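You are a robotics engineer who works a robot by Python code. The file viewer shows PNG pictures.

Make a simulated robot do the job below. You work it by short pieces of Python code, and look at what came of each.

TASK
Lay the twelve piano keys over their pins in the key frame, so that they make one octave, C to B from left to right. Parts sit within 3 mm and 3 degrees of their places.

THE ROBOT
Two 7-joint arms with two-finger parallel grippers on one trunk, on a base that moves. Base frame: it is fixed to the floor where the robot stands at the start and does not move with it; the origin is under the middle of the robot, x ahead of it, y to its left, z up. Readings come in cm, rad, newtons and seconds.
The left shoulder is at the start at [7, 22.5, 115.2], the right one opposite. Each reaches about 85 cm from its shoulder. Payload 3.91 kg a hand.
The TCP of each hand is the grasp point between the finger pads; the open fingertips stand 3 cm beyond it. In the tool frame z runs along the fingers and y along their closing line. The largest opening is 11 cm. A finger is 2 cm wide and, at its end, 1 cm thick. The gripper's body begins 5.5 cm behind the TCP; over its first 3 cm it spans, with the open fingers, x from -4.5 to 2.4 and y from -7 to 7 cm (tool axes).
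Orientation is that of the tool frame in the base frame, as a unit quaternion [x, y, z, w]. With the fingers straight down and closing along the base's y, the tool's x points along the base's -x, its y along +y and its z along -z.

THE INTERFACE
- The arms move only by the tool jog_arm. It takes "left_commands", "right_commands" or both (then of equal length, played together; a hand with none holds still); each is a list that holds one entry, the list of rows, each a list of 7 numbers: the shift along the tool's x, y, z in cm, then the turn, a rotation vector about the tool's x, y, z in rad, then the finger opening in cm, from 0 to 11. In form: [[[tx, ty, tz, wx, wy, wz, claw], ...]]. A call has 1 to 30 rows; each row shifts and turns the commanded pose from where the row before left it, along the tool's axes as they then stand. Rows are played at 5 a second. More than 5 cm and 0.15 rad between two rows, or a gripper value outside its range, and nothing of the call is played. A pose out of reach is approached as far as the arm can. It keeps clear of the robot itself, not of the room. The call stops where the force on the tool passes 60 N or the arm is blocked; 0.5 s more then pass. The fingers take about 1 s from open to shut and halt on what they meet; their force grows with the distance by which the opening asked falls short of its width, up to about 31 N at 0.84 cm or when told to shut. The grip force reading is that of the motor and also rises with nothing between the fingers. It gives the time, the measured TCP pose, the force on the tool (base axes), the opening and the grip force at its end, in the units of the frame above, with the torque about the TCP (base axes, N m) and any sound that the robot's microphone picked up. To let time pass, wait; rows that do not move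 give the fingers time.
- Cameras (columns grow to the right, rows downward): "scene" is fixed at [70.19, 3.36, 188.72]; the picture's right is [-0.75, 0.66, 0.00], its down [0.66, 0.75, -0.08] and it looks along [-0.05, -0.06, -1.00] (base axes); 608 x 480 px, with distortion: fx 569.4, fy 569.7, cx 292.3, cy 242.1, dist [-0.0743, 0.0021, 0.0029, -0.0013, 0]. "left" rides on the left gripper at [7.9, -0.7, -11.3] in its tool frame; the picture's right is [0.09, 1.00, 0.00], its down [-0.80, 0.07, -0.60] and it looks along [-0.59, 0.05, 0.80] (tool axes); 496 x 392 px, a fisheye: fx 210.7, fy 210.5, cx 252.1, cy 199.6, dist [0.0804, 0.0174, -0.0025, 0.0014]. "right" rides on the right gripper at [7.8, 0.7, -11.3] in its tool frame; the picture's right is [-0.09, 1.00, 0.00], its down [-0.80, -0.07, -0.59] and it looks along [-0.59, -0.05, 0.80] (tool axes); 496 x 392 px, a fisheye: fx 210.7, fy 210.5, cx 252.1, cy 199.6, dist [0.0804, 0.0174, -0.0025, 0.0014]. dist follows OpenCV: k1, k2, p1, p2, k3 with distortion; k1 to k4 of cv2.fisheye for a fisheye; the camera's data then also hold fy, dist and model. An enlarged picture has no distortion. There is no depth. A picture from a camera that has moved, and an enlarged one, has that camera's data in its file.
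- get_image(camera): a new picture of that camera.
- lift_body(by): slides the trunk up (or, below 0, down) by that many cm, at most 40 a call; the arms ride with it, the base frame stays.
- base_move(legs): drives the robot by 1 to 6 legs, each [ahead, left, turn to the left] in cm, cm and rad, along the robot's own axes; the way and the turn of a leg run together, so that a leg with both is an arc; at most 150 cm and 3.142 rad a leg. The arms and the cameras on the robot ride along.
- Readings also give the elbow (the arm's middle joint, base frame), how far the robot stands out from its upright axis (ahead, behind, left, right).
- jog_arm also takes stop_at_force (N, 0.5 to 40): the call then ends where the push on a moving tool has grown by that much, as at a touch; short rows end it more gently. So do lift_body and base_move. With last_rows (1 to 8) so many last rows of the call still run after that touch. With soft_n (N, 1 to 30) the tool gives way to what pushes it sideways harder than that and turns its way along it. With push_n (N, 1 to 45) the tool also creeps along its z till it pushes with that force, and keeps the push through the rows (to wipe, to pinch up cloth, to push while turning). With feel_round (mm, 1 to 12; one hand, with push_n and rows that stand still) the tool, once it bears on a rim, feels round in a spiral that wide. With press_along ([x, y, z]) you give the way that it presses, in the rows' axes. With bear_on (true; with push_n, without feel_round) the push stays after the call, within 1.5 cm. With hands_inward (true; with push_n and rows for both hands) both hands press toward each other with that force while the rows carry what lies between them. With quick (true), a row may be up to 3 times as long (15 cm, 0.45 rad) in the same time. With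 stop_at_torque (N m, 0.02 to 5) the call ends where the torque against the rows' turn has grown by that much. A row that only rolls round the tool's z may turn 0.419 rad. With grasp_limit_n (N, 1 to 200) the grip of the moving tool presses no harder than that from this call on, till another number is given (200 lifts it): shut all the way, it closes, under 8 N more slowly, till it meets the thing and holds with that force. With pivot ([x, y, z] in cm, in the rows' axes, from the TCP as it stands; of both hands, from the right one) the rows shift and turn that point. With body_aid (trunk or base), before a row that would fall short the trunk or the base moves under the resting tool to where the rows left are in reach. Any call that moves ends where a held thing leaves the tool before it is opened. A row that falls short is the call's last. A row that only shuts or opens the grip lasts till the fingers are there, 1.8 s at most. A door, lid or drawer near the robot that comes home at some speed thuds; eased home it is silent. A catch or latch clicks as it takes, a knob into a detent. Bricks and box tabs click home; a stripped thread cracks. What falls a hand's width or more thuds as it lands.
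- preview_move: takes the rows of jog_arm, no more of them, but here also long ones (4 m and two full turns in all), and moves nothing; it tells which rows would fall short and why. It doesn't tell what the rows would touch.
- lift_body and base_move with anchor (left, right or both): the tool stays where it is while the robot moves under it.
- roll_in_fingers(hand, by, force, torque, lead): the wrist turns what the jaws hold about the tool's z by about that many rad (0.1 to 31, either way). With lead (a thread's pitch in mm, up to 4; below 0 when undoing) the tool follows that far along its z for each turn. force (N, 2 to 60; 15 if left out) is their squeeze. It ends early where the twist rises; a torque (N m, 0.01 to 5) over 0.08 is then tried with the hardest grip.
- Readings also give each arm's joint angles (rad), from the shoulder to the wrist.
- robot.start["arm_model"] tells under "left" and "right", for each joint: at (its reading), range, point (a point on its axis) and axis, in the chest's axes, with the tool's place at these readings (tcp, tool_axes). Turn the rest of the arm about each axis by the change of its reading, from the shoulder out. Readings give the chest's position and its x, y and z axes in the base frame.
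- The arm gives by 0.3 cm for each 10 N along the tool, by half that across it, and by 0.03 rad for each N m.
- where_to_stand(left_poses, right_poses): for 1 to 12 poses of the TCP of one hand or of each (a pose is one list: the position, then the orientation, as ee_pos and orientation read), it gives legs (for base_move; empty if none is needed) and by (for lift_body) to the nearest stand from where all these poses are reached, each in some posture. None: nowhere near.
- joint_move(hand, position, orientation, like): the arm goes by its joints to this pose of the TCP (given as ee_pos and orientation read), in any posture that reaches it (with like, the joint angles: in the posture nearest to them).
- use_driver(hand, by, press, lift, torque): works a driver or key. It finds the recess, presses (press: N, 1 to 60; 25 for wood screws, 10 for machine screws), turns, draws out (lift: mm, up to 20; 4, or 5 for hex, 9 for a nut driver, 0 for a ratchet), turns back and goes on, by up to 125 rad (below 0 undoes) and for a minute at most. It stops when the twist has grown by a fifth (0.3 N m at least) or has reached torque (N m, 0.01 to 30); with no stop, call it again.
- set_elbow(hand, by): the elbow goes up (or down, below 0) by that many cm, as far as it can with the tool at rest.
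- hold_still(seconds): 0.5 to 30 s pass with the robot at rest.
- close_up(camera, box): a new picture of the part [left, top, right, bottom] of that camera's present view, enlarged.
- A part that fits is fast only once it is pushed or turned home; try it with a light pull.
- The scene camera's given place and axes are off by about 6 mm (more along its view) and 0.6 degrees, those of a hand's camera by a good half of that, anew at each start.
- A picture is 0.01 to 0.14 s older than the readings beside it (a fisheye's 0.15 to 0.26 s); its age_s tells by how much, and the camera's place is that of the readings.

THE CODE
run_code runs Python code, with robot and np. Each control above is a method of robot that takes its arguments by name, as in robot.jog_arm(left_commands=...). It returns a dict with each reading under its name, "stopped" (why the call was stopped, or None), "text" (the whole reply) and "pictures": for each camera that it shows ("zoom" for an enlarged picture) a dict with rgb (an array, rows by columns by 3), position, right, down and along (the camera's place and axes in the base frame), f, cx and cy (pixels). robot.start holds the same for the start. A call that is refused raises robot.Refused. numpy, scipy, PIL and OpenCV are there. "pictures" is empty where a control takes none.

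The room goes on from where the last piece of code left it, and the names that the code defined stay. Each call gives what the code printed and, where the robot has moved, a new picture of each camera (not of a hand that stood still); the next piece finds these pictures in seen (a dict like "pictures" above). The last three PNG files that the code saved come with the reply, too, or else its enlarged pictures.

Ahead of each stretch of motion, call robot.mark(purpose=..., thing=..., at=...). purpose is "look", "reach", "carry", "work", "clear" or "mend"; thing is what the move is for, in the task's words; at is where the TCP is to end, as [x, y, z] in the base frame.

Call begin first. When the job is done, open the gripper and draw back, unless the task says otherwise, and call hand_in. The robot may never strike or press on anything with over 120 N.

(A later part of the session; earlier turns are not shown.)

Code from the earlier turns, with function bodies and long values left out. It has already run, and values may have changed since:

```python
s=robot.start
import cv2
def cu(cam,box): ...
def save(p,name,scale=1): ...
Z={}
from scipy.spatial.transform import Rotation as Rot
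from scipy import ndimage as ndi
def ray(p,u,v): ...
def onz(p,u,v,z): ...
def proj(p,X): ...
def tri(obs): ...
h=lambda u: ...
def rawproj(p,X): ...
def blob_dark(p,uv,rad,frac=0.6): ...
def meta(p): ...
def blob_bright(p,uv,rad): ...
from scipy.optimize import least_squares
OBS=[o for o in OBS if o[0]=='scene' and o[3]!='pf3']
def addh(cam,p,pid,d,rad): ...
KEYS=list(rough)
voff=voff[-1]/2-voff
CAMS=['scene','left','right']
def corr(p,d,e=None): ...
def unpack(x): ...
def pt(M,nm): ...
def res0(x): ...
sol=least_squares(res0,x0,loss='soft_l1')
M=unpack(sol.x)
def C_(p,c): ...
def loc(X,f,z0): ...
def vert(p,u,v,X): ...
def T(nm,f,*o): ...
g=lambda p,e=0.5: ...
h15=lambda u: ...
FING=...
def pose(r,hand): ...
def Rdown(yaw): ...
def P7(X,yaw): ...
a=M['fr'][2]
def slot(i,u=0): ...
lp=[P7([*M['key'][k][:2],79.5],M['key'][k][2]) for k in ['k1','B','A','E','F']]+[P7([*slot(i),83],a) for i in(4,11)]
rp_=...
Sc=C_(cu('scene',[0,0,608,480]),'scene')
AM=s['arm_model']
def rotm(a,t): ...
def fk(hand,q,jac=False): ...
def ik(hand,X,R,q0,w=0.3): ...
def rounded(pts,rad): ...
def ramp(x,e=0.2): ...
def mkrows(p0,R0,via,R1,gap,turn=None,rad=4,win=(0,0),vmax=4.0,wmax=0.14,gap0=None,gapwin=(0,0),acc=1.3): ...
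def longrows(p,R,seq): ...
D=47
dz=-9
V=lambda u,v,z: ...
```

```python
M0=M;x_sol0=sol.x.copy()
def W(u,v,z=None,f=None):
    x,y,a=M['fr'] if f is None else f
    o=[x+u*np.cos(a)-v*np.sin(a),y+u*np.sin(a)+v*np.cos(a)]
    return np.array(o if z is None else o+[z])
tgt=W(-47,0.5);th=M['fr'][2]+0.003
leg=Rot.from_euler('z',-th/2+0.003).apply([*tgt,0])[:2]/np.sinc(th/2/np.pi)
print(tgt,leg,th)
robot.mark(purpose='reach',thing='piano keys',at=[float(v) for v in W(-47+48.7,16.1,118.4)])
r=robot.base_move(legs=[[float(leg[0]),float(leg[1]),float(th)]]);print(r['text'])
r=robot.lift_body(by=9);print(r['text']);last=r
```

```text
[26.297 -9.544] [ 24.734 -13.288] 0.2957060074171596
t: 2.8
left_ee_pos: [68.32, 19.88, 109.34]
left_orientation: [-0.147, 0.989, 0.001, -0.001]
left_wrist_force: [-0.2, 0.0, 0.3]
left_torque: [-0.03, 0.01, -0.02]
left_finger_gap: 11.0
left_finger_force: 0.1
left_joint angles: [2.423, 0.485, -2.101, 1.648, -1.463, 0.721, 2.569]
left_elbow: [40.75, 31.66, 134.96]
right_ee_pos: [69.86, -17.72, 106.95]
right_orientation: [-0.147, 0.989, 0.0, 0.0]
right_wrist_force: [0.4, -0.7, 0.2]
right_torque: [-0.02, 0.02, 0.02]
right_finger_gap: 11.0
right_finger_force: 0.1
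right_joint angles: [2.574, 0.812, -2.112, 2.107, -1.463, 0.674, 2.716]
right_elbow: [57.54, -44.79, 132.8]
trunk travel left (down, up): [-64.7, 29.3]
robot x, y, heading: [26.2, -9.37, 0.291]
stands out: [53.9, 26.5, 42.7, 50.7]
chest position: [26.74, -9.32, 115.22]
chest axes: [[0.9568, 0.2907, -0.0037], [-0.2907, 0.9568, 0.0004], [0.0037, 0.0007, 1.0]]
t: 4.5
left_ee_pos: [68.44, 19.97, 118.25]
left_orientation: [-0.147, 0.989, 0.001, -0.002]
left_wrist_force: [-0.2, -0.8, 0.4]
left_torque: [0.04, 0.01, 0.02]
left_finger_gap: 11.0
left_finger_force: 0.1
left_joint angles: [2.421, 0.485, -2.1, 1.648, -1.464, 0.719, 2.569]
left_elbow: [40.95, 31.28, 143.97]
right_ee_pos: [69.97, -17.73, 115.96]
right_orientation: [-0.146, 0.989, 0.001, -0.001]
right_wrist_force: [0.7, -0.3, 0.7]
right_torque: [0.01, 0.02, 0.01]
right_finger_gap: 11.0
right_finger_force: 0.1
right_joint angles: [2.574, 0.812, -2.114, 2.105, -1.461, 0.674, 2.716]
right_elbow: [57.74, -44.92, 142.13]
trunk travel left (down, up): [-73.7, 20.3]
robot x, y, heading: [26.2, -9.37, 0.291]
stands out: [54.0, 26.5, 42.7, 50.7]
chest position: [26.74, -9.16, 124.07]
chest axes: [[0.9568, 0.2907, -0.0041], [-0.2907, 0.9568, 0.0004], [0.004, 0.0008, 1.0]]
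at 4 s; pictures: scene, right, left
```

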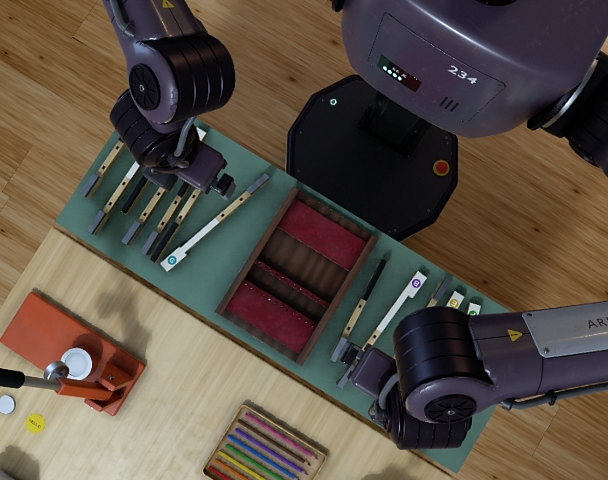

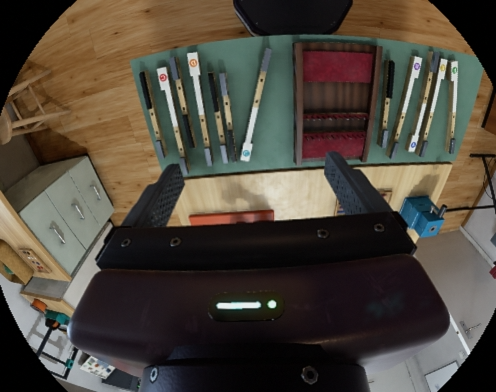

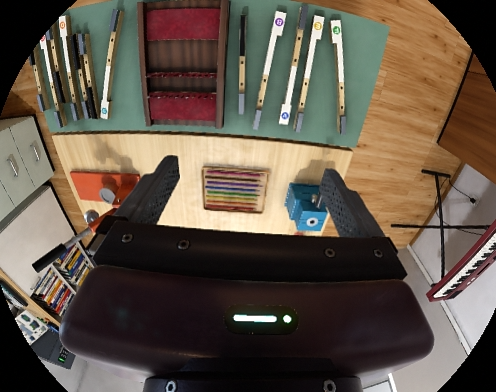

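```python
POSES={'L0':pose(s,'left'),'R0':pose(s,'right')}
def observe(cam,pid,groups,e=None,show=True,tol=0.9,margin=14,pts=None,store=True):
    raw=robot.get_image(camera=cam)['pictures'][cam];rc=corr(raw,M['cam'][cam],e);tiles=[];out=[]
    for names in groups:
        X=np.array([pt(M,n) if pts is None else pts[n] for n in names]);uv=rawproj(rc,X)
        lo=uv.min(0)-margin;hi=uv.max(0)+margin;c=(lo+hi)/2;w=max((hi-lo).max(),64)/2
        H_,W_=raw['rgb'].shape[:2]
        box=[max(0,c[0]-w),max(0,c[1]-w),min(W_,c[0]+w),min(H_,c[1]+w)]
        if box[2]-box[0]<20 or box[3]-box[1]<20: continue
        try: zz=cu(cam,box)
        except robot.Refused as ex: print(ex);continue
        q=corr(zz,M['cam'][cam],e);im=zz['rgb'].copy()
        for n,x in zip(names,X):
            u0=proj(q,x);ppc=q['f']/((x-q['position'])@q['along'])
            if not(8<u0[0]<im.shape[1]-8 and 8<u0[1]<im.shape[0]-8): continue
            if n[:2] in('pf','pr'):
                r_=blob_bright(zz,u0,max(4,0.5*ppc))
                if r_[1]<90: r_=None
            else: r_=blob_hole(zz,q,x,ppc,tol)
            cv2.circle(im,tuple(np.round(u0).astype(int)),1,(0,255,0),-1)
            if r_ is not None:
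                out.append((cam,meta(zz),pid,n,r_[0]));cv2.drawMarker(im,tuple(np.round(r_[0]).astype(int)),(255,0,0),cv2.MARKER_CROSS,5)
        tiles.append(cv2.resize(im,(400,400),interpolation=cv2.INTER_AREA))
    if store: OBS.extend(out)
    return out,tiles
def blob_hole(zz,q,x,ppc,tol):
    u0=proj(q,x);J=np.stack([proj(q,x+[.1,0,0])-u0,proj(q,x+[0,.1,0])-u0],1)*10;ar=abs(np.linalg.det(J))*0.37;Ji=np.linalg.inv(J)
    rad=int(np.linalg.norm(J,2)*(tol+0.6))
    a0=int(max(0,u0[0]-rad));b0=int(max(0,u0[1]-rad));rgb=zz['rgb'][b0:int(u0[1]+rad),a0:int(u0[0]+rad)].astype(float);sub=rgb[...,:2].mean(-1)
    wood=(rgb[...,0]>rgb[...,2]*1.15)&(rgb[...,0]>rgb[...,1]*0.97)&(rgb[...,1]>rgb[...,0]*0.65)
    if wood.sum()<ar: return None
    top=np.percentile(sub[wood],80);best=None
    for frac in(0.6,0.5,0.4):
        lab,n=ndi.label(sub<frac*top)
        for i,sl in enumerate(ndi.find_objects(lab)):
            m=lab==i+1
            if not 0.55*ar<m.sum()<1.4*ar or m[0].any() or m[-1].any() or m[:,0].any() or m[:,-1].any(): continue
            cy,cx=ndi.center_of_mass(m);d=np.linalg.norm(Ji@(np.array([cx+a0,cy+b0])-u0))
            if d<tol and(best is None or d<best[0]): best=(d,m)
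        if best is not None: break
    if best is None: return None
    m0=ndi.binary_fill_holes(best[1]);it=2 if ar>150 else 1
    ring=ndi.binary_dilation(m0,iterations=it+2)&~ndi.binary_dilation(m0,iterations=it);top=np.median(sub[ring])
    w=np.clip((0.8*top-sub)/(0.35*top),0,1)*ndi.binary_dilation(m0,iterations=it);w[ndi.binary_erosion(m0)]=1
    if not 0.7*ar<w.sum()<1.3*ar: return None
    cy,cx=ndi.center_of_mass(w);return np.array([cx+a0,cy+b0]),w.sum()/ar
def sheet(tiles,name,nc=4):
    tiles=list(tiles);nc=min(nc,len(tiles))
    while len(tiles)%nc: tiles.append(np.zeros_like(tiles[0]))
    save(np.vstack([np.hstack(tiles[i:i+nc]) for i in range(0,len(tiles),nc)]),name)
KG=lambda *ks:[k+e for k in ks for e in 'fr']
PG=lambda idx:[f'p{e}{i}' for e in 'fr' for i in idx]
POSES['L1']=pose(last,'left');POSES['R1']=pose(last,'right')
gr=[KG('k1','B'),KG('A','E'),KG('F'),KG('G','k2'),KG('k3','D'),KG('k4','C','k5'),PG(range(6)),PG(range(6,12))]
o,t=observe('left','L1',gr);sheet(t,'a.png');print([x[3] for x in o])
o,t=observe('right','R1',gr);sheet(t,'b.png');print([x[3] for x in o])
```

```text
['k1f', 'k1r', 'Bf', 'Br', 'Af', 'Ar', 'Ef', 'Er', 'Ff', 'Fr', 'Gf', 'Gr', 'k2f', 'k2r', 'k3f', 'k3r', 'Df', 'Dr', 'k4f', 'k4r', 'Cf', 'Cr', 'k5f', 'k5r', 'pf1', 'pr0', 'pr1', 'pr2', 'pr3', 'pr4', 'pr5']
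['k1f', 'k1r', 'Bf', 'Br', 'Af', 'Ar', 'Ef', 'Er', 'Ff', 'Fr', 'Gf', 'Gr', 'k2f', 'k2r', 'k3f', 'k3r', 'Df', 'Dr', 'k4f', 'k4r', 'Cf', 'Cr', 'k5f', 'k5r', 'pf0', 'pf1', 'pf2', 'pf3', 'pf4', 'pf5', 'pr0', 'pr1', 'pr2', 'pr3', 'pr4', 'pr5', 'pf6', 'pf7', 'pf8', 'pf9', 'pf10', 'pf11', 'pr6', 'pr7', 'pr8', 'pr9', 'pr10', 'pr11']
at 4 s; pictures: a.png, b.png
```

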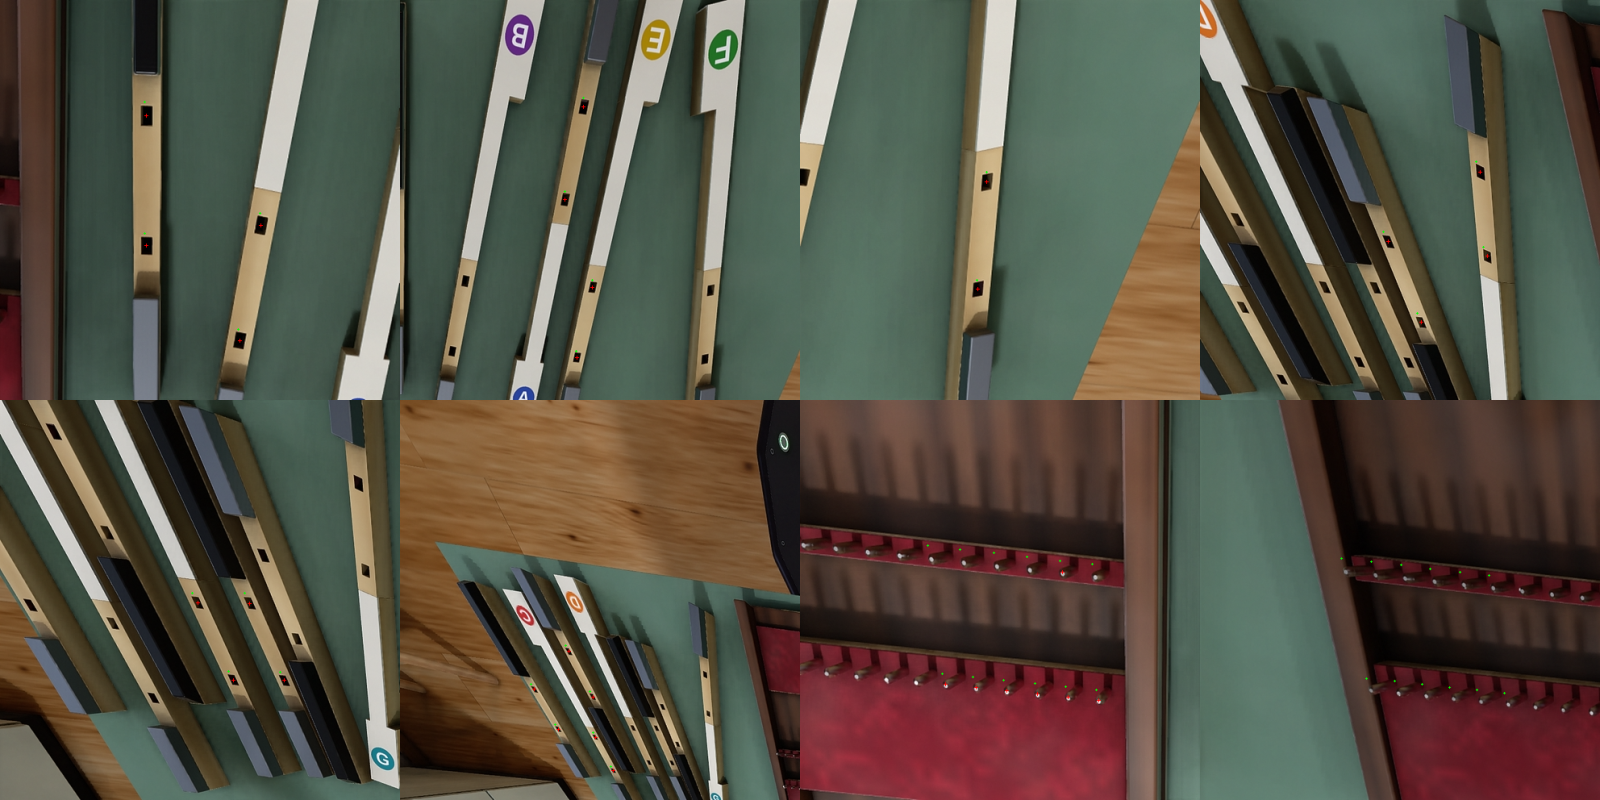

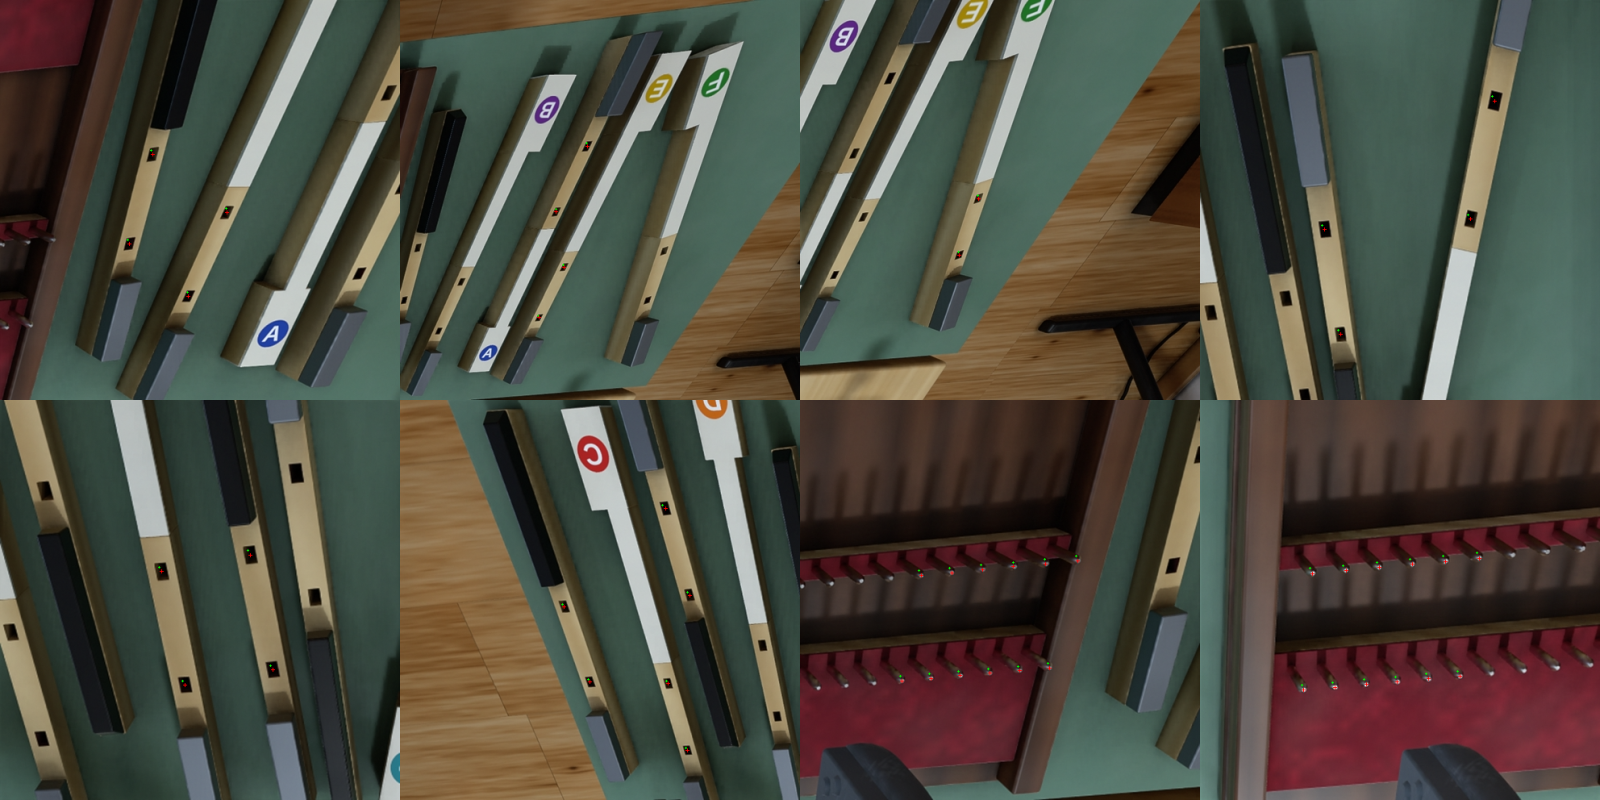

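```python
import time
FOBS=[(c,meta(Z[nm]),'L0' if c=='left' else 'R0',(x,np.sign(y),11.0),np.array([h15(u),h15(v)])) for c,nm,(u,v),(x,y) in FING]
def camRp(p):
    R=np.stack([p['right'],p['down'],p['along']],1);U,_,Vt=np.linalg.svd(R);return U@Vt,np.array(p['position'],float)
XS={'x':np.r_[x_sol0,[2.8,1.0,0.0],[0,0,0]],'e':{}}
def BA(sp=0.05,sr=0.0015,verbose=True):
    global M
    pids=sorted({o[2] for o in OBS if o[2]});names=sorted({o[3] for o in OBS});ni={n:i for i,n in enumerate(names)}
    RP=[camRp(o[1]) for o in OBS];R0=np.array([a for a,b in RP]);P0=np.array([b for a,b in RP])
    ci=np.array([CAMS.index(o[0]) for o in OBS]);pi=np.array([pids.index(o[2]) if o[2] else -1 for o in OBS]);nn=np.array([ni[o[3]] for o in OBS])
    old=np.array([o[2] in('L0','R0') for o in OBS]);T0=np.array([POSES[o[2]][0] if o[2] else np.zeros(3) for o in OBS])
    dd=np.array([[(o[4][0]-o[1]['cx'])/o[1]['f'],(o[4][1]-o[1]['cy'])/o[1]['f'],1] for o in OBS]);dd/=np.linalg.norm(dd,axis=1)[:,None]
    e1=np.cross(dd,[0,1,0]);e1/=np.linalg.norm(e1,axis=1)[:,None];e2=np.cross(dd,e1)
    sg=np.array([0.03 if(o[3][:2] in('pf','pr') and o[0]!='scene') else 0.012 for o in OBS])
    FO=[]
    for c,p,pid,(sx,sy,gap),uv in FOBS:
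        Rc,pc=camRp(p);t,Rt=POSES[pid];Rt=Rt.as_matrix();d=np.array([(uv[0]-p['cx'])/p['f'],(uv[1]-p['cy'])/p['f']])
        FO.append((c,Rt.T@Rc,Rt.T@(pc-t),sx,sy,gap,d))
    def res(x):
        m=unpack(x);tz,hw,go=x[61:64];ox,oy,oa=x[64:67];E=np.vstack([x[67:].reshape(-1,6),np.zeros(6)])
        d=x[:18].reshape(3,6);pos=P0+np.einsum('nij,nj->ni',R0,d[ci,:3]);R=R0@Rot.from_rotvec(d[:,3:]).as_matrix()[ci]
        Re=Rot.from_rotvec(E[:,3:]).as_matrix()[pi];pos=T0+np.einsum('nij,nj->ni',Re,pos-T0)+E[pi,:3];R=Re@R
        Ro=rotm([0,0,1],oa);pos[old]=pos[old]@Ro.T+[ox,oy,0];R[old]=Ro@R[old]
        X=np.array([pt(m,n) for n in names])[nn];v=np.einsum('nji,nj->ni',R,X-pos)
        r=[(v*e1).sum(1)/sg,(v*e2).sum(1)/sg];rf=[]
        for c,Rc,pc,sx,sy,gap,dv in FO:
            dc=m['cam'][c];w=(Rc@Rot.from_rotvec(dc[3:]).as_matrix()).T@(np.array([sx*hw,sy*(gap/2+go),tz])-pc-Rc@dc[:3]);rf+=list((w[:2]-dv*w[2])/0.03)
        r.append(rf)
        for c,(a,b) in zip(CAMS,[(0.6,0.008),(0.22,0.004),(0.22,0.004)]): r+=[m['cam'][c][:3]/a/np.array([1,1,1.7]),m['cam'][c][3:]/b]
        r.append([(tz-3)/0.3,(hw-1)/0.1,go/0.1,ox/0.4,oy/0.4,oa/0.005,(m['sc']-1)/0.003])
        r+=[(E[:-1,:3]/sp).ravel(),(E[:-1,3:]/sr).ravel()]
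        return np.concatenate(r)
    x=np.r_[XS['x'],np.concatenate([XS['e'].get(p,np.zeros(6)) for p in pids])]
    n=len(OBS)
    def res2(x):
        r=res(x);a=r[:2*n];r[:2*n]=np.sign(a)*np.sqrt(8*np.log1p(a*a/8));return r
    so=least_squares(res2,x,x_scale='jac',max_nfev=25);x=so.x;XS['x']=x[:67].copy()
    for i,p in enumerate(pids): XS['e'][p]=x[67+6*i:73+6*i].copy()
    M=unpack(XS['x']);M['tz']=x[61];sd=np.sqrt(np.diag(np.linalg.inv(so.jac.T@so.jac)));r=res(x);er=np.hypot(r[:n],r[n:2*n])*sg
    if verbose:
        for c in CAMS: print(c,M['cam'][c][:3],M['cam'][c][3:]*1000)
        print('zk zp hs sc fr',x[18:25],'sd',sd[18:25]);print('tip,halfw,gapoff',x[61:64],sd[61:64],'odo',x[64:67]);print('finger res',r[2*n:2*n+2*len(FO)]*.03)
    for i,p in enumerate(pids):
        if verbose is True or p in (verbose or []): print(p,(pi==i).sum(),'rms %.3f'%np.sqrt((er[pi==i]**2).mean()),XS['e'][p][:3],XS['e'][p][3:]*1000)
    return er
t0=time.time();er=BA();print(time.time()-t0)
print([(o[0],o[2],o[3],round(e,2)) for o,e in zip(OBS,er) if e>0.07])
```

```text
scene [-0.4   -0.028 -1.005] [ 3.099  6.287 -4.685]
left [-0.152 -0.068  0.38 ] [-2.817  7.143 -3.308]
right [0.018 0.257 0.309] [1.87  0.81  0.356]
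zk zp hs sc fr [77.155 80.563  4.89   0.998 71.894  3.745  0.296] sd [0.214 0.212 0.007 0.001 0.111 0.052 0.001]
tip,halfw,gapoff [2.938 0.965 0.076] [0.191 0.017 0.074] odo [0.174 0.16  0.   ]
finger res [-0.009  0.018 -0.001  0.034 -0.005 -0.02  -0.001 -0.032  0.001  0.009  0.006 -0.    -0.009 -0.008  0.013  0.002]
L0 44 rms 0.017 [0.028 0.024 0.052] [ 0.777 -1.736  1.035]
L1 31 rms 0.028 [-0.035 -0.    -0.056] [ 0.339  1.537 -1.266]
R0 11 rms 0.010 [-0.026 -0.022  0.032] [ 0.014  0.373 -0.423]
R1 48 rms 0.014 [ 0.03  -0.001 -0.031] [0.063 0.106 0.162]
0.6403169631958008
[]
at 4 s; pictures: none, as the robot has not moved
```

```python
ST={'left':pose(last,'left'),'right':pose(last,'right')};GAP={'left':11.,'right':11.}
def brief(r,hand):
    p,R=pose(r,hand);m=R.as_matrix()
    print(hand,'t',r['t'],'pos',p,'yaw %.2f'%np.degrees(np.arctan2(m[1,0],m[0,0])),'z',m[:2,2],'F',r[hand+'_wrist_force'],'T',r[hand+'_torque'],'gap',r[hand+'_finger_gap'],r[hand+'_finger_force'],'stopped',r['stopped'])
    for ln in r['text'].split('\n'):
        if not ln.startswith(('t:','left_','right_','trunk travel','robot x','stands out','chest')): print('   ',ln)
def jog(hand,rows,**kw):
    global last
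    r=robot.jog_arm(**{hand+'_commands':[rows]},**kw);last=r;GAP[hand]=rows[-1][6]
    for hd in('left','right'):
        if hd+'_ee_pos' in r: ST[hd]=pose(r,hd)
    brief(r,hand);return r
def Rkey(yaw): return Rdown(yaw+np.pi)
kA=M['key']['A'];tg=W(0,0,M['zk']+M['tz']+2.3,kA);p,R=ST['left']
rows=mkrows(p,R,[tg+[0,0,10],tg],Rkey(kA[2]),2.4,rad=9,gap0=11,gapwin=(0,12),win=(0,3))
print(len(rows),robot.preview_move(left_commands=[rows])['text'])
robot.mark(purpose='reach',thing='piano key A',at=tg.tolist())
r=jog('left',rows);print(tg,np.degrees(kA[2]));print(r['text'])
```

```text
13 every row is in reach
left t 8.0 pos [54.74 25.38 82.76] yaw -164.02 z [0.004 0.003] F [0.7, 0.4, 0.8] T [-0.02, 0.0, 0.0] gap 2.43 0.1 stopped None
    left joints allow a turn about the tool's z of: [5.585, -0.524]
[54.698 25.376 82.392] -163.98990770774685
t: 8.0
left_ee_pos: [54.74, 25.38, 82.76]
left_orientation: [-0.139, 0.99, 0.001, 0.002]
left_wrist_force: [0.7, 0.4, 0.8]
left_torque: [-0.02, 0.0, 0.0]
left_finger_gap: 2.43
left_finger_force: 0.1
left_joint angles: [1.587, 0.991, -2.145, 2.011, -1.051, -0.225, 2.512]
left_elbow: [36.59, 42.62, 123.33]
right_ee_pos: [69.91, -17.61, 116.07]
right_orientation: [-0.147, 0.989, 0.0, -0.001]
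right_wrist_force: [0.6, 0.3, 0.0]
right_torque: [-0.02, 0.0, 0.01]
right_finger_gap: 11.0
right_finger_force: 0.1
right_joint angles: [2.576, 0.81, -2.114, 2.103, -1.464, 0.677, 2.712]
right_elbow: [57.74, -44.92, 142.13]
left joints allow a turn about the tool's z of: [5.585, -0.524]
trunk travel left (down, up): [-73.7, 20.3]
robot x, y, heading: [26.2, -9.37, 0.291]
stands out: [44.4, 26.5, 54.5, 50.6]
chest position: [26.75, -9.19, 124.12]
chest axes: [[0.9568, 0.2907, -0.0034], [-0.2907, 0.9568, -0.0003], [0.0032, 0.0013, 1.0]]
at 8 s; pictures: scene, left
```

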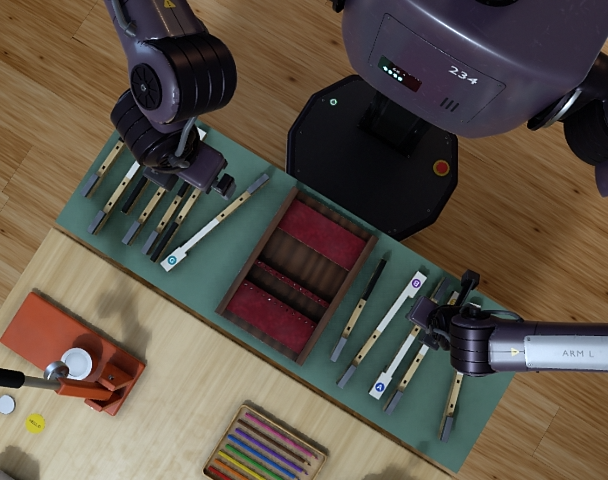

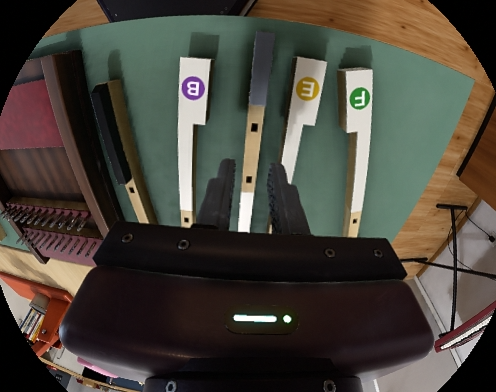

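```python
gi=robot.get_image(camera='left');print(gi.keys());print(gi['text']);print(meta(gi['pictures']['left']));print(meta(seen['left']))
MOUNT={}
for c in('left','right'):
    Rc,pc=camRp(s['pictures'][c]);t,Rt=pose(s,c);MOUNT[c]=(Rt.as_matrix().T@Rc,Rt.inv().apply(pc-t));print(c,MOUNT[c][1],np.round(MOUNT[c][0].T,4).tolist())
Rc,pc=camRp(gi['pictures']['left']);t,Rt=ST['left'];print(Rt.inv().apply(pc-t),np.round((Rt.as_matrix().T@Rc).T,4).tolist())
POSES['L2']=ST['left']
o,t=observe('left','L2',[KG('A'),['Bf'],['k1f'],['Ff'],PG(range(4))]);sheet(t,'a.png');print([x[3] for x in o])
Z['FL3']=cu('left',[210,140,290,220]);save(g(Z['FL3']),'b.png',2)
```

```text
dict_keys(['stopped', 'text', 'taken', 'pictures'])
taken
{'position': array([47.36, 22.49, 94.02]), 'right': array([-0.359,  0.933,  0.001]), 'down': array([0.75 , 0.288, 0.596]), 'along': array([ 0.556,  0.215, -0.803]), 'f': 210.7, 'cx': 252.1, 'cy': 199.6, 'fy': 210.5, 'dist': array([ 0.08 ,  0.017, -0.003,  0.001]), 'model': 'fisheye', 'age_s': 0.169}
{'position': array([47.36, 22.49, 94.02]), 'right': array([-0.359,  0.933,  0.001]), 'down': array([0.75 , 0.288, 0.596]), 'along': array([ 0.556,  0.215, -0.803]), 'f': 210.7, 'cx': 252.1, 'cy': 199.6, 'fy': 210.5, 'dist': array([ 0.08 ,  0.017, -0.003,  0.001]), 'model': 'fisheye', 'age_s': 0.169}
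left [  7.923  -0.663 -11.333] [[0.0878, 0.9961, -0.0025], [-0.8021, 0.0692, -0.5932], [-0.5907, 0.0541, 0.805]]
right [  7.823   0.59  -11.304] [[-0.0873, 0.9962, -0.001], [-0.8007, -0.0708, -0.5949], [-0.5927, -0.0511, 0.8038]]
[  7.843  -0.73  -11.294] [[0.0883, 0.9961, -0.0], [-0.8026, 0.0711, -0.5923], [-0.59, 0.0523, 0.8057]]
['Af', 'Ar', 'Bf', 'k1f', 'Ff', 'pf0', 'pf1', 'pf2', 'pf3', 'pr1', 'pr2', 'pr3']
at 8 s; pictures: a.png, b.png
```

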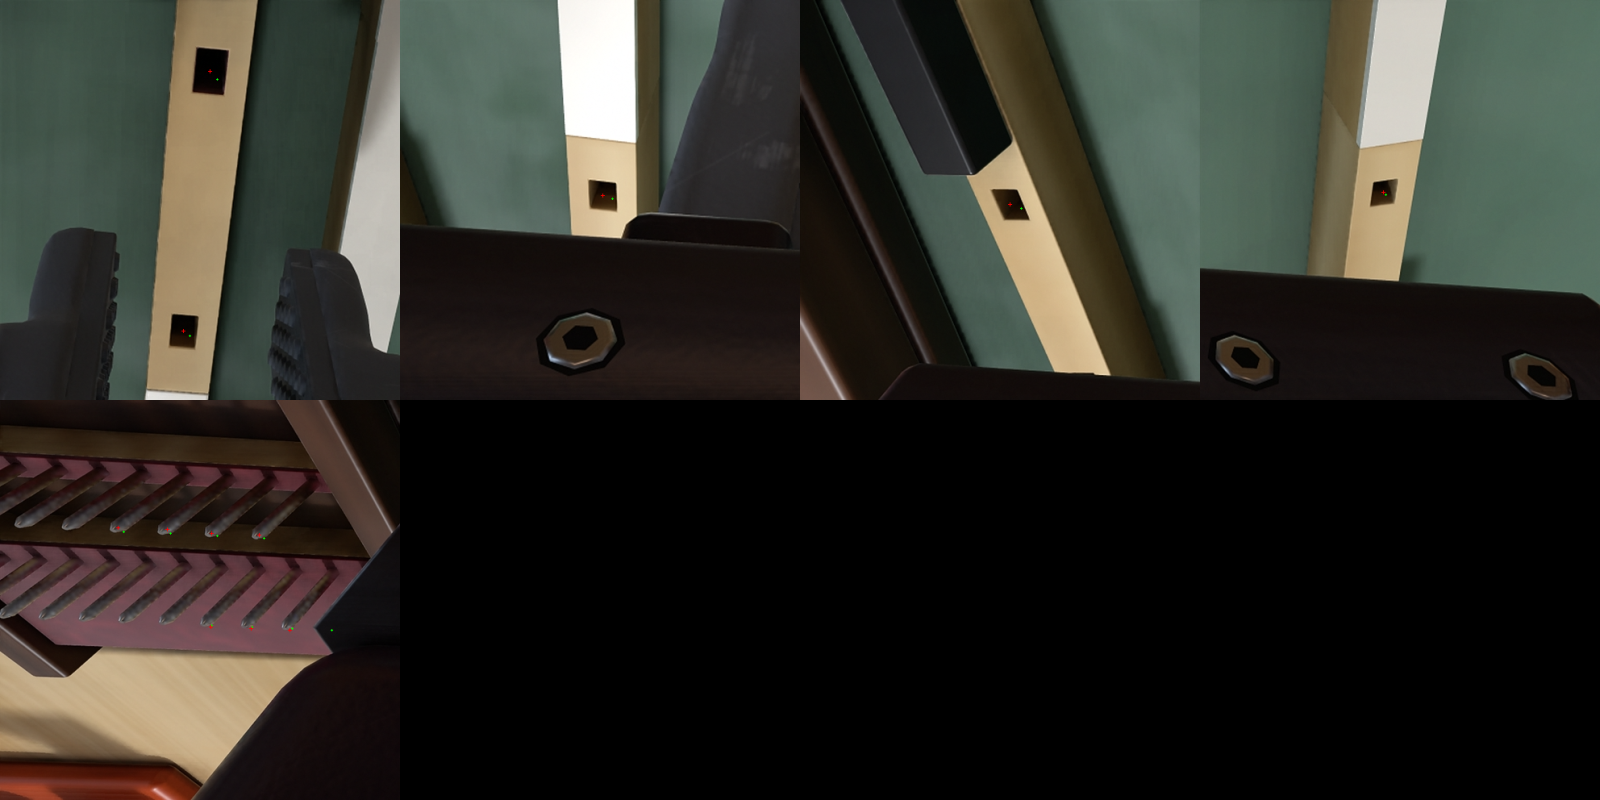

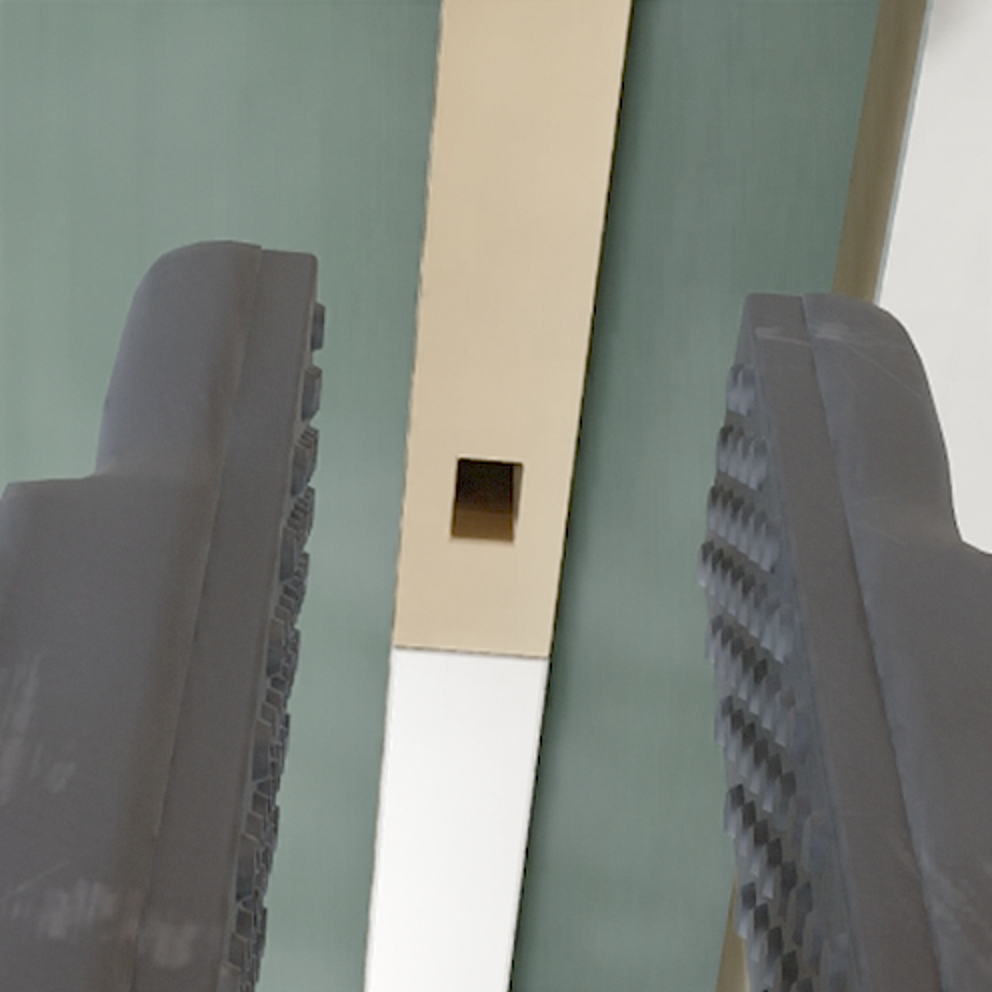

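```python
OBS=[o for o in OBS if not(o[2]=='L2' and o[3][0]=='p')]
MS={'left':[],'right':[]}
for pid in POSES:
    o=[o for o in OBS if o[2]==pid][0];Rc,pc=camRp(o[1]);t,Rt=POSES[pid];MS[o[0]].append((Rt.as_matrix().T@Rc,Rt.inv().apply(pc-t)))
    print(pid,MS[o[0]][-1][1],np.degrees(Rot.from_matrix(MS[o[0]][-1][0]).as_euler('ZXY')))
Mir=np.diag([1,-1,1]);Fx=np.diag([-1,1,1])
allm=MS['left']+[(Mir@a@Fx,Mir@b) for a,b in MS['right']]
Rm=Rot.from_matrix([a for a,b in allm]).mean();pm=np.mean([b for a,b in allm],0);eu=Rm.as_euler('ZXY');print(np.degrees(eu),pm)
Rm=Rot.from_euler('ZXY',[np.radians(85),eu[1],0]).as_matrix();pm=np.array([7.85,-0.687,pm[2]])
MOUNT={'left':(Rm,pm),'right':(Mir@Rm@Fx,Mir@pm)}
def tcp_of(p,cam):
    Rc,pc=camRp(p);Rt=Rc@MOUNT[cam][0].T;return pc-Rt@MOUNT[cam][1],Rot.from_matrix(Rt)
for pid in POSES:
    o=[o for o in OBS if o[2]==pid][0];POSES[pid]=tcp_of(o[1],o[0]);print(pid,POSES[pid][0],POSES[pid][1].as_matrix()[:2,2]*1000)
FOBS+=[('left',meta(Z['FL3']),'L2',(1,-1,2.42),np.array([h(317),h(254)])),('left',meta(Z['FL3']),'L2',(1,1,2.42),np.array([h(747),h(293)]))]
er=BA();print([(o[0],o[2],o[3],round(e,2)) for o,e in zip(OBS,er) if e>0.07])
```

```text
L0 [  7.923  -0.663 -11.333] [ 85.068 -36.385   0.179]
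R0 [  7.823   0.59  -11.304] [ 95.051 -36.505   0.072]
L1 [  7.902  -0.727 -11.433] [ 84.839 -36.557  -0.073]
R1 [  7.824   0.71  -11.295] [ 94.912 -36.379  -0.03 ]
L2 [  7.843  -0.73  -11.294] [ 84.935 -36.321   0.002]
[ 84.976 -36.429   0.013] [  7.863  -0.684 -11.332]
L0 [ 48.616  15.697 109.395] [-2.994  0.439]
R0 [ 39.303 -20.748 107.013] [-0.602  0.892]
L1 [ 68.424  19.93  118.369] [-1.808  1.282]
R1 [ 69.977 -17.698 115.916] [-3.041  1.099]
L2 [54.736 25.342 82.707] [1.91  1.887]
scene [-0.416 -0.025 -1.073] [ 4.048  6.495 -7.796]
left [-0.106 -0.133  0.321] [-2.13   8.952 -5.319]
right [-0.078  0.295  0.3  ] [ 2.323  2.282 -1.561]
zk zp hs sc fr [77.158 80.563  4.893  0.998 71.806  3.701  0.299] sd [0.18  0.179 0.006 0.001 0.056 0.036 0.001]
tip,halfw,gapoff [2.959 0.967 0.094] [0.171 0.012 0.026] odo [0.136 0.027 0.001]
finger res [-0.009  0.001 -0.005  0.016  0.005 -0.005  0.005 -0.016  0.006 -0.004  0.003 -0.014 -0.019  0.012 -0.001  0.019  0.005  0.003  0.008 -0.006]
L0 44 rms 0.016 [ 0.034 -0.015  0.077] [ 0.371 -2.172  1.129]
L1 31 rms 0.028 [-0.037 -0.059 -0.036] [-0.054  1.551 -0.892]
L2 5 rms 0.004 [ 0.039  0.047 -0.06 ] [0.055 0.289 0.667]
R0 11 rms 0.010 [-0.032  0.015  0.036] [0.019 0.214 0.114]
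R1 48 rms 0.014 [-0.006  0.013 -0.021] [-0.107  0.412  0.837]
[]
at 8 s; pictures: none, as the robot has not moved
```

```python
def vis(pid):
    t,R=POSES[pid];e=XS['e'][pid];return t+e[:3],Rot.from_rotvec(e[3:])*R
def still(gap,n=1): return [[0,0,0,0,0,0,float(gap)]]*n
p,R=vis('L2');kA=M['key']['A'];tg=W(0,0,M['zk']+M['tz']-1.1,kA)
rows=mkrows(p,R,[tg],Rkey(kA[2]),2.4,vmax=1.5,acc=0.8)
robot.mark(purpose='reach',thing='piano key A',at=tg.tolist())
r=jog('left',rows);print(tg)
r=jog('left',still(0))
Z['h']=cu('left',[200,70,310,235]);save(g(Z['h'],0.8),'a.png',2)
```

```text
left t 9.3 pos [54.33 25.22 78.86] yaw -164.02 z [0.004 0.003] F [0.2, -0.4, -1.3] T [0.01, 0.03, 0.02] gap 2.43 0.2 stopped None
    left joints allow a turn about the tool's z of: [5.585, -0.524]
[54.53  25.292 79.016]
left t 10.1 pos [54.34 25.2  78.89] yaw -164.02 z [0.002 0.002] F [-0.5, 0.0, 0.5] T [-0.04, -0.01, 0.01] gap 1.16 30.9 stopped None
    left joints allow a turn about the tool's z of: [5.585, -0.524]
at 10 s; pictures: scene, left, a.png
```

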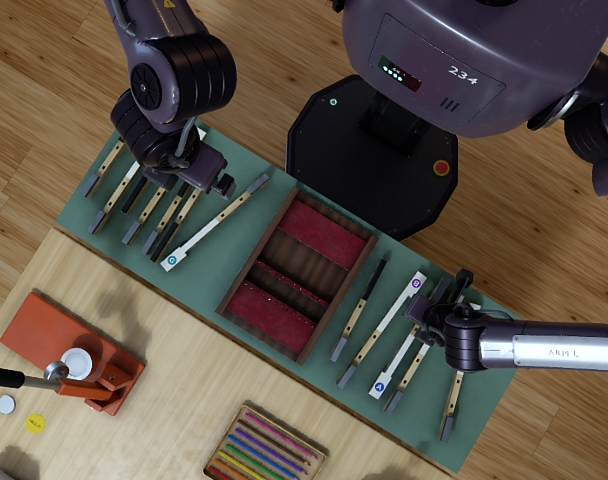

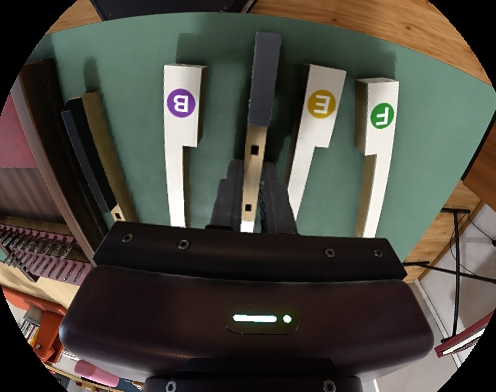

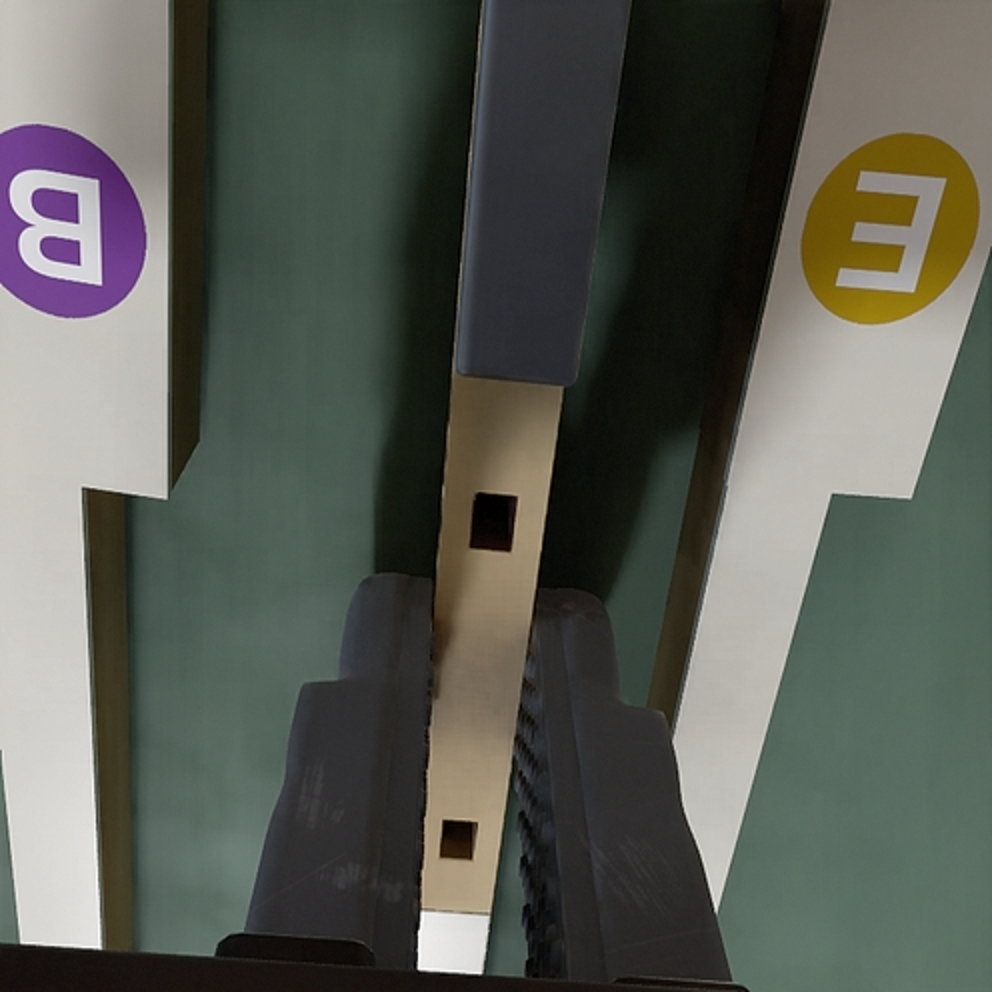

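```python
def toolcam(p,cam):
    """picture as a camera in the tool frame"""
    Rm,pm=MOUNT[cam];q=dict(p);q.update(position=pm,right=Rm[:,0],down=Rm[:,1],along=Rm[:,2]);return corr(q,M['cam'][cam])
def inhand(cam,zt,u0=0,name=None):
    raw=toolcam(seen[cam] if cam in seen else s['pictures'][cam],cam);X=np.array([[u0-2.45,0,zt],[u0+2.45,0,zt]]);uv=rawproj(raw,X);c=uv.mean(0);w=abs(uv[0,1]-uv[1,1])/2+16
    zz=cu(cam,[c[0]-w,c[1]-w,c[0]+w,c[1]+w]);q=toolcam(zz,cam);out=[];im=g(zz,0.8)
    for x in X:
        r_=blob_hole(zz,q,x,None,0.7)
        if r_ is None: out.append(None);continue
        out.append(onz(q,*r_[0],zt));cv2.drawMarker(im,tuple(np.round(r_[0]).astype(int)),(255,0,0),cv2.MARKER_CROSS,5);print(' hole in tool',out[-1],'area %.2f'%r_[1],end='')
    if all(o is not None for o in out): print(' spacing %.3f'%np.linalg.norm(out[0]-out[1]))
    if name: save(im,name,2)
    return out
def now(cam):
    pc,Rc=tcp_of(robot.get_image(camera=cam)['pictures'][cam],cam);p,R=ST[cam]
    return (p+pc)/2,Rot.from_quat([R.as_quat(),Rc.as_quat()]).mean()
p,R=now('left');zt=p[2]-M['zk'];print(p,zt);H=inhand('left',zt)
def slotp(i,u=0,z=None): return W(u,voff[i]*M['sc'],z)
um=(H[0][0]+H[1][0])/2
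tg=slotp(9,-um,M['zp']+0.8+1.9+zt);zc=p[2]+8.5
rows=mkrows(p,R,[[p[0],p[1],zc],[tg[0],tg[1],zc],tg],Rkey(M['fr'][2]),0,turn=-np.pi,rad=[(4,5),(5,2.3)],win=(4.3,0.3),wmax=0.145,vmax=3.2)
pv=robot.preview_move(left_commands=[rows])['text'];print(len(rows),pv)
if pv.startswith('every'):
    robot.mark(purpose='carry',thing='piano key A',at=tg.tolist())
    r=jog('left',rows);print(tg,np.degrees(M['fr'][2]));H=inhand('left',zt,name='a.png')
```

```text
[54.315 25.203 78.999] 1.841172038309864
 hole in tool [-2.527 -0.023  1.841] area 0.95 hole in tool [ 2.323 -0.04   1.841] area 1.02 spacing 4.850
26 every row is in reach
left t 15.8 pos [73.39 -1.   85.24] yaw 17.36 z [ 0.001 -0.008] F [-0.1, -0.5, -0.6] T [-0.02, -0.03, 0.06] gap 1.16 31.0 stopped None
    left joints allow a turn about the tool's z of: [3.142, -3.491]
[73.332 -0.896 85.104] 17.149803554852443
 hole in tool [-2.513 -0.014  1.841] area 0.91 hole in tool [ 2.324 -0.02   1.841] area 0.97 spacing 4.837
at 16 s; pictures: scene, left, a.png
```

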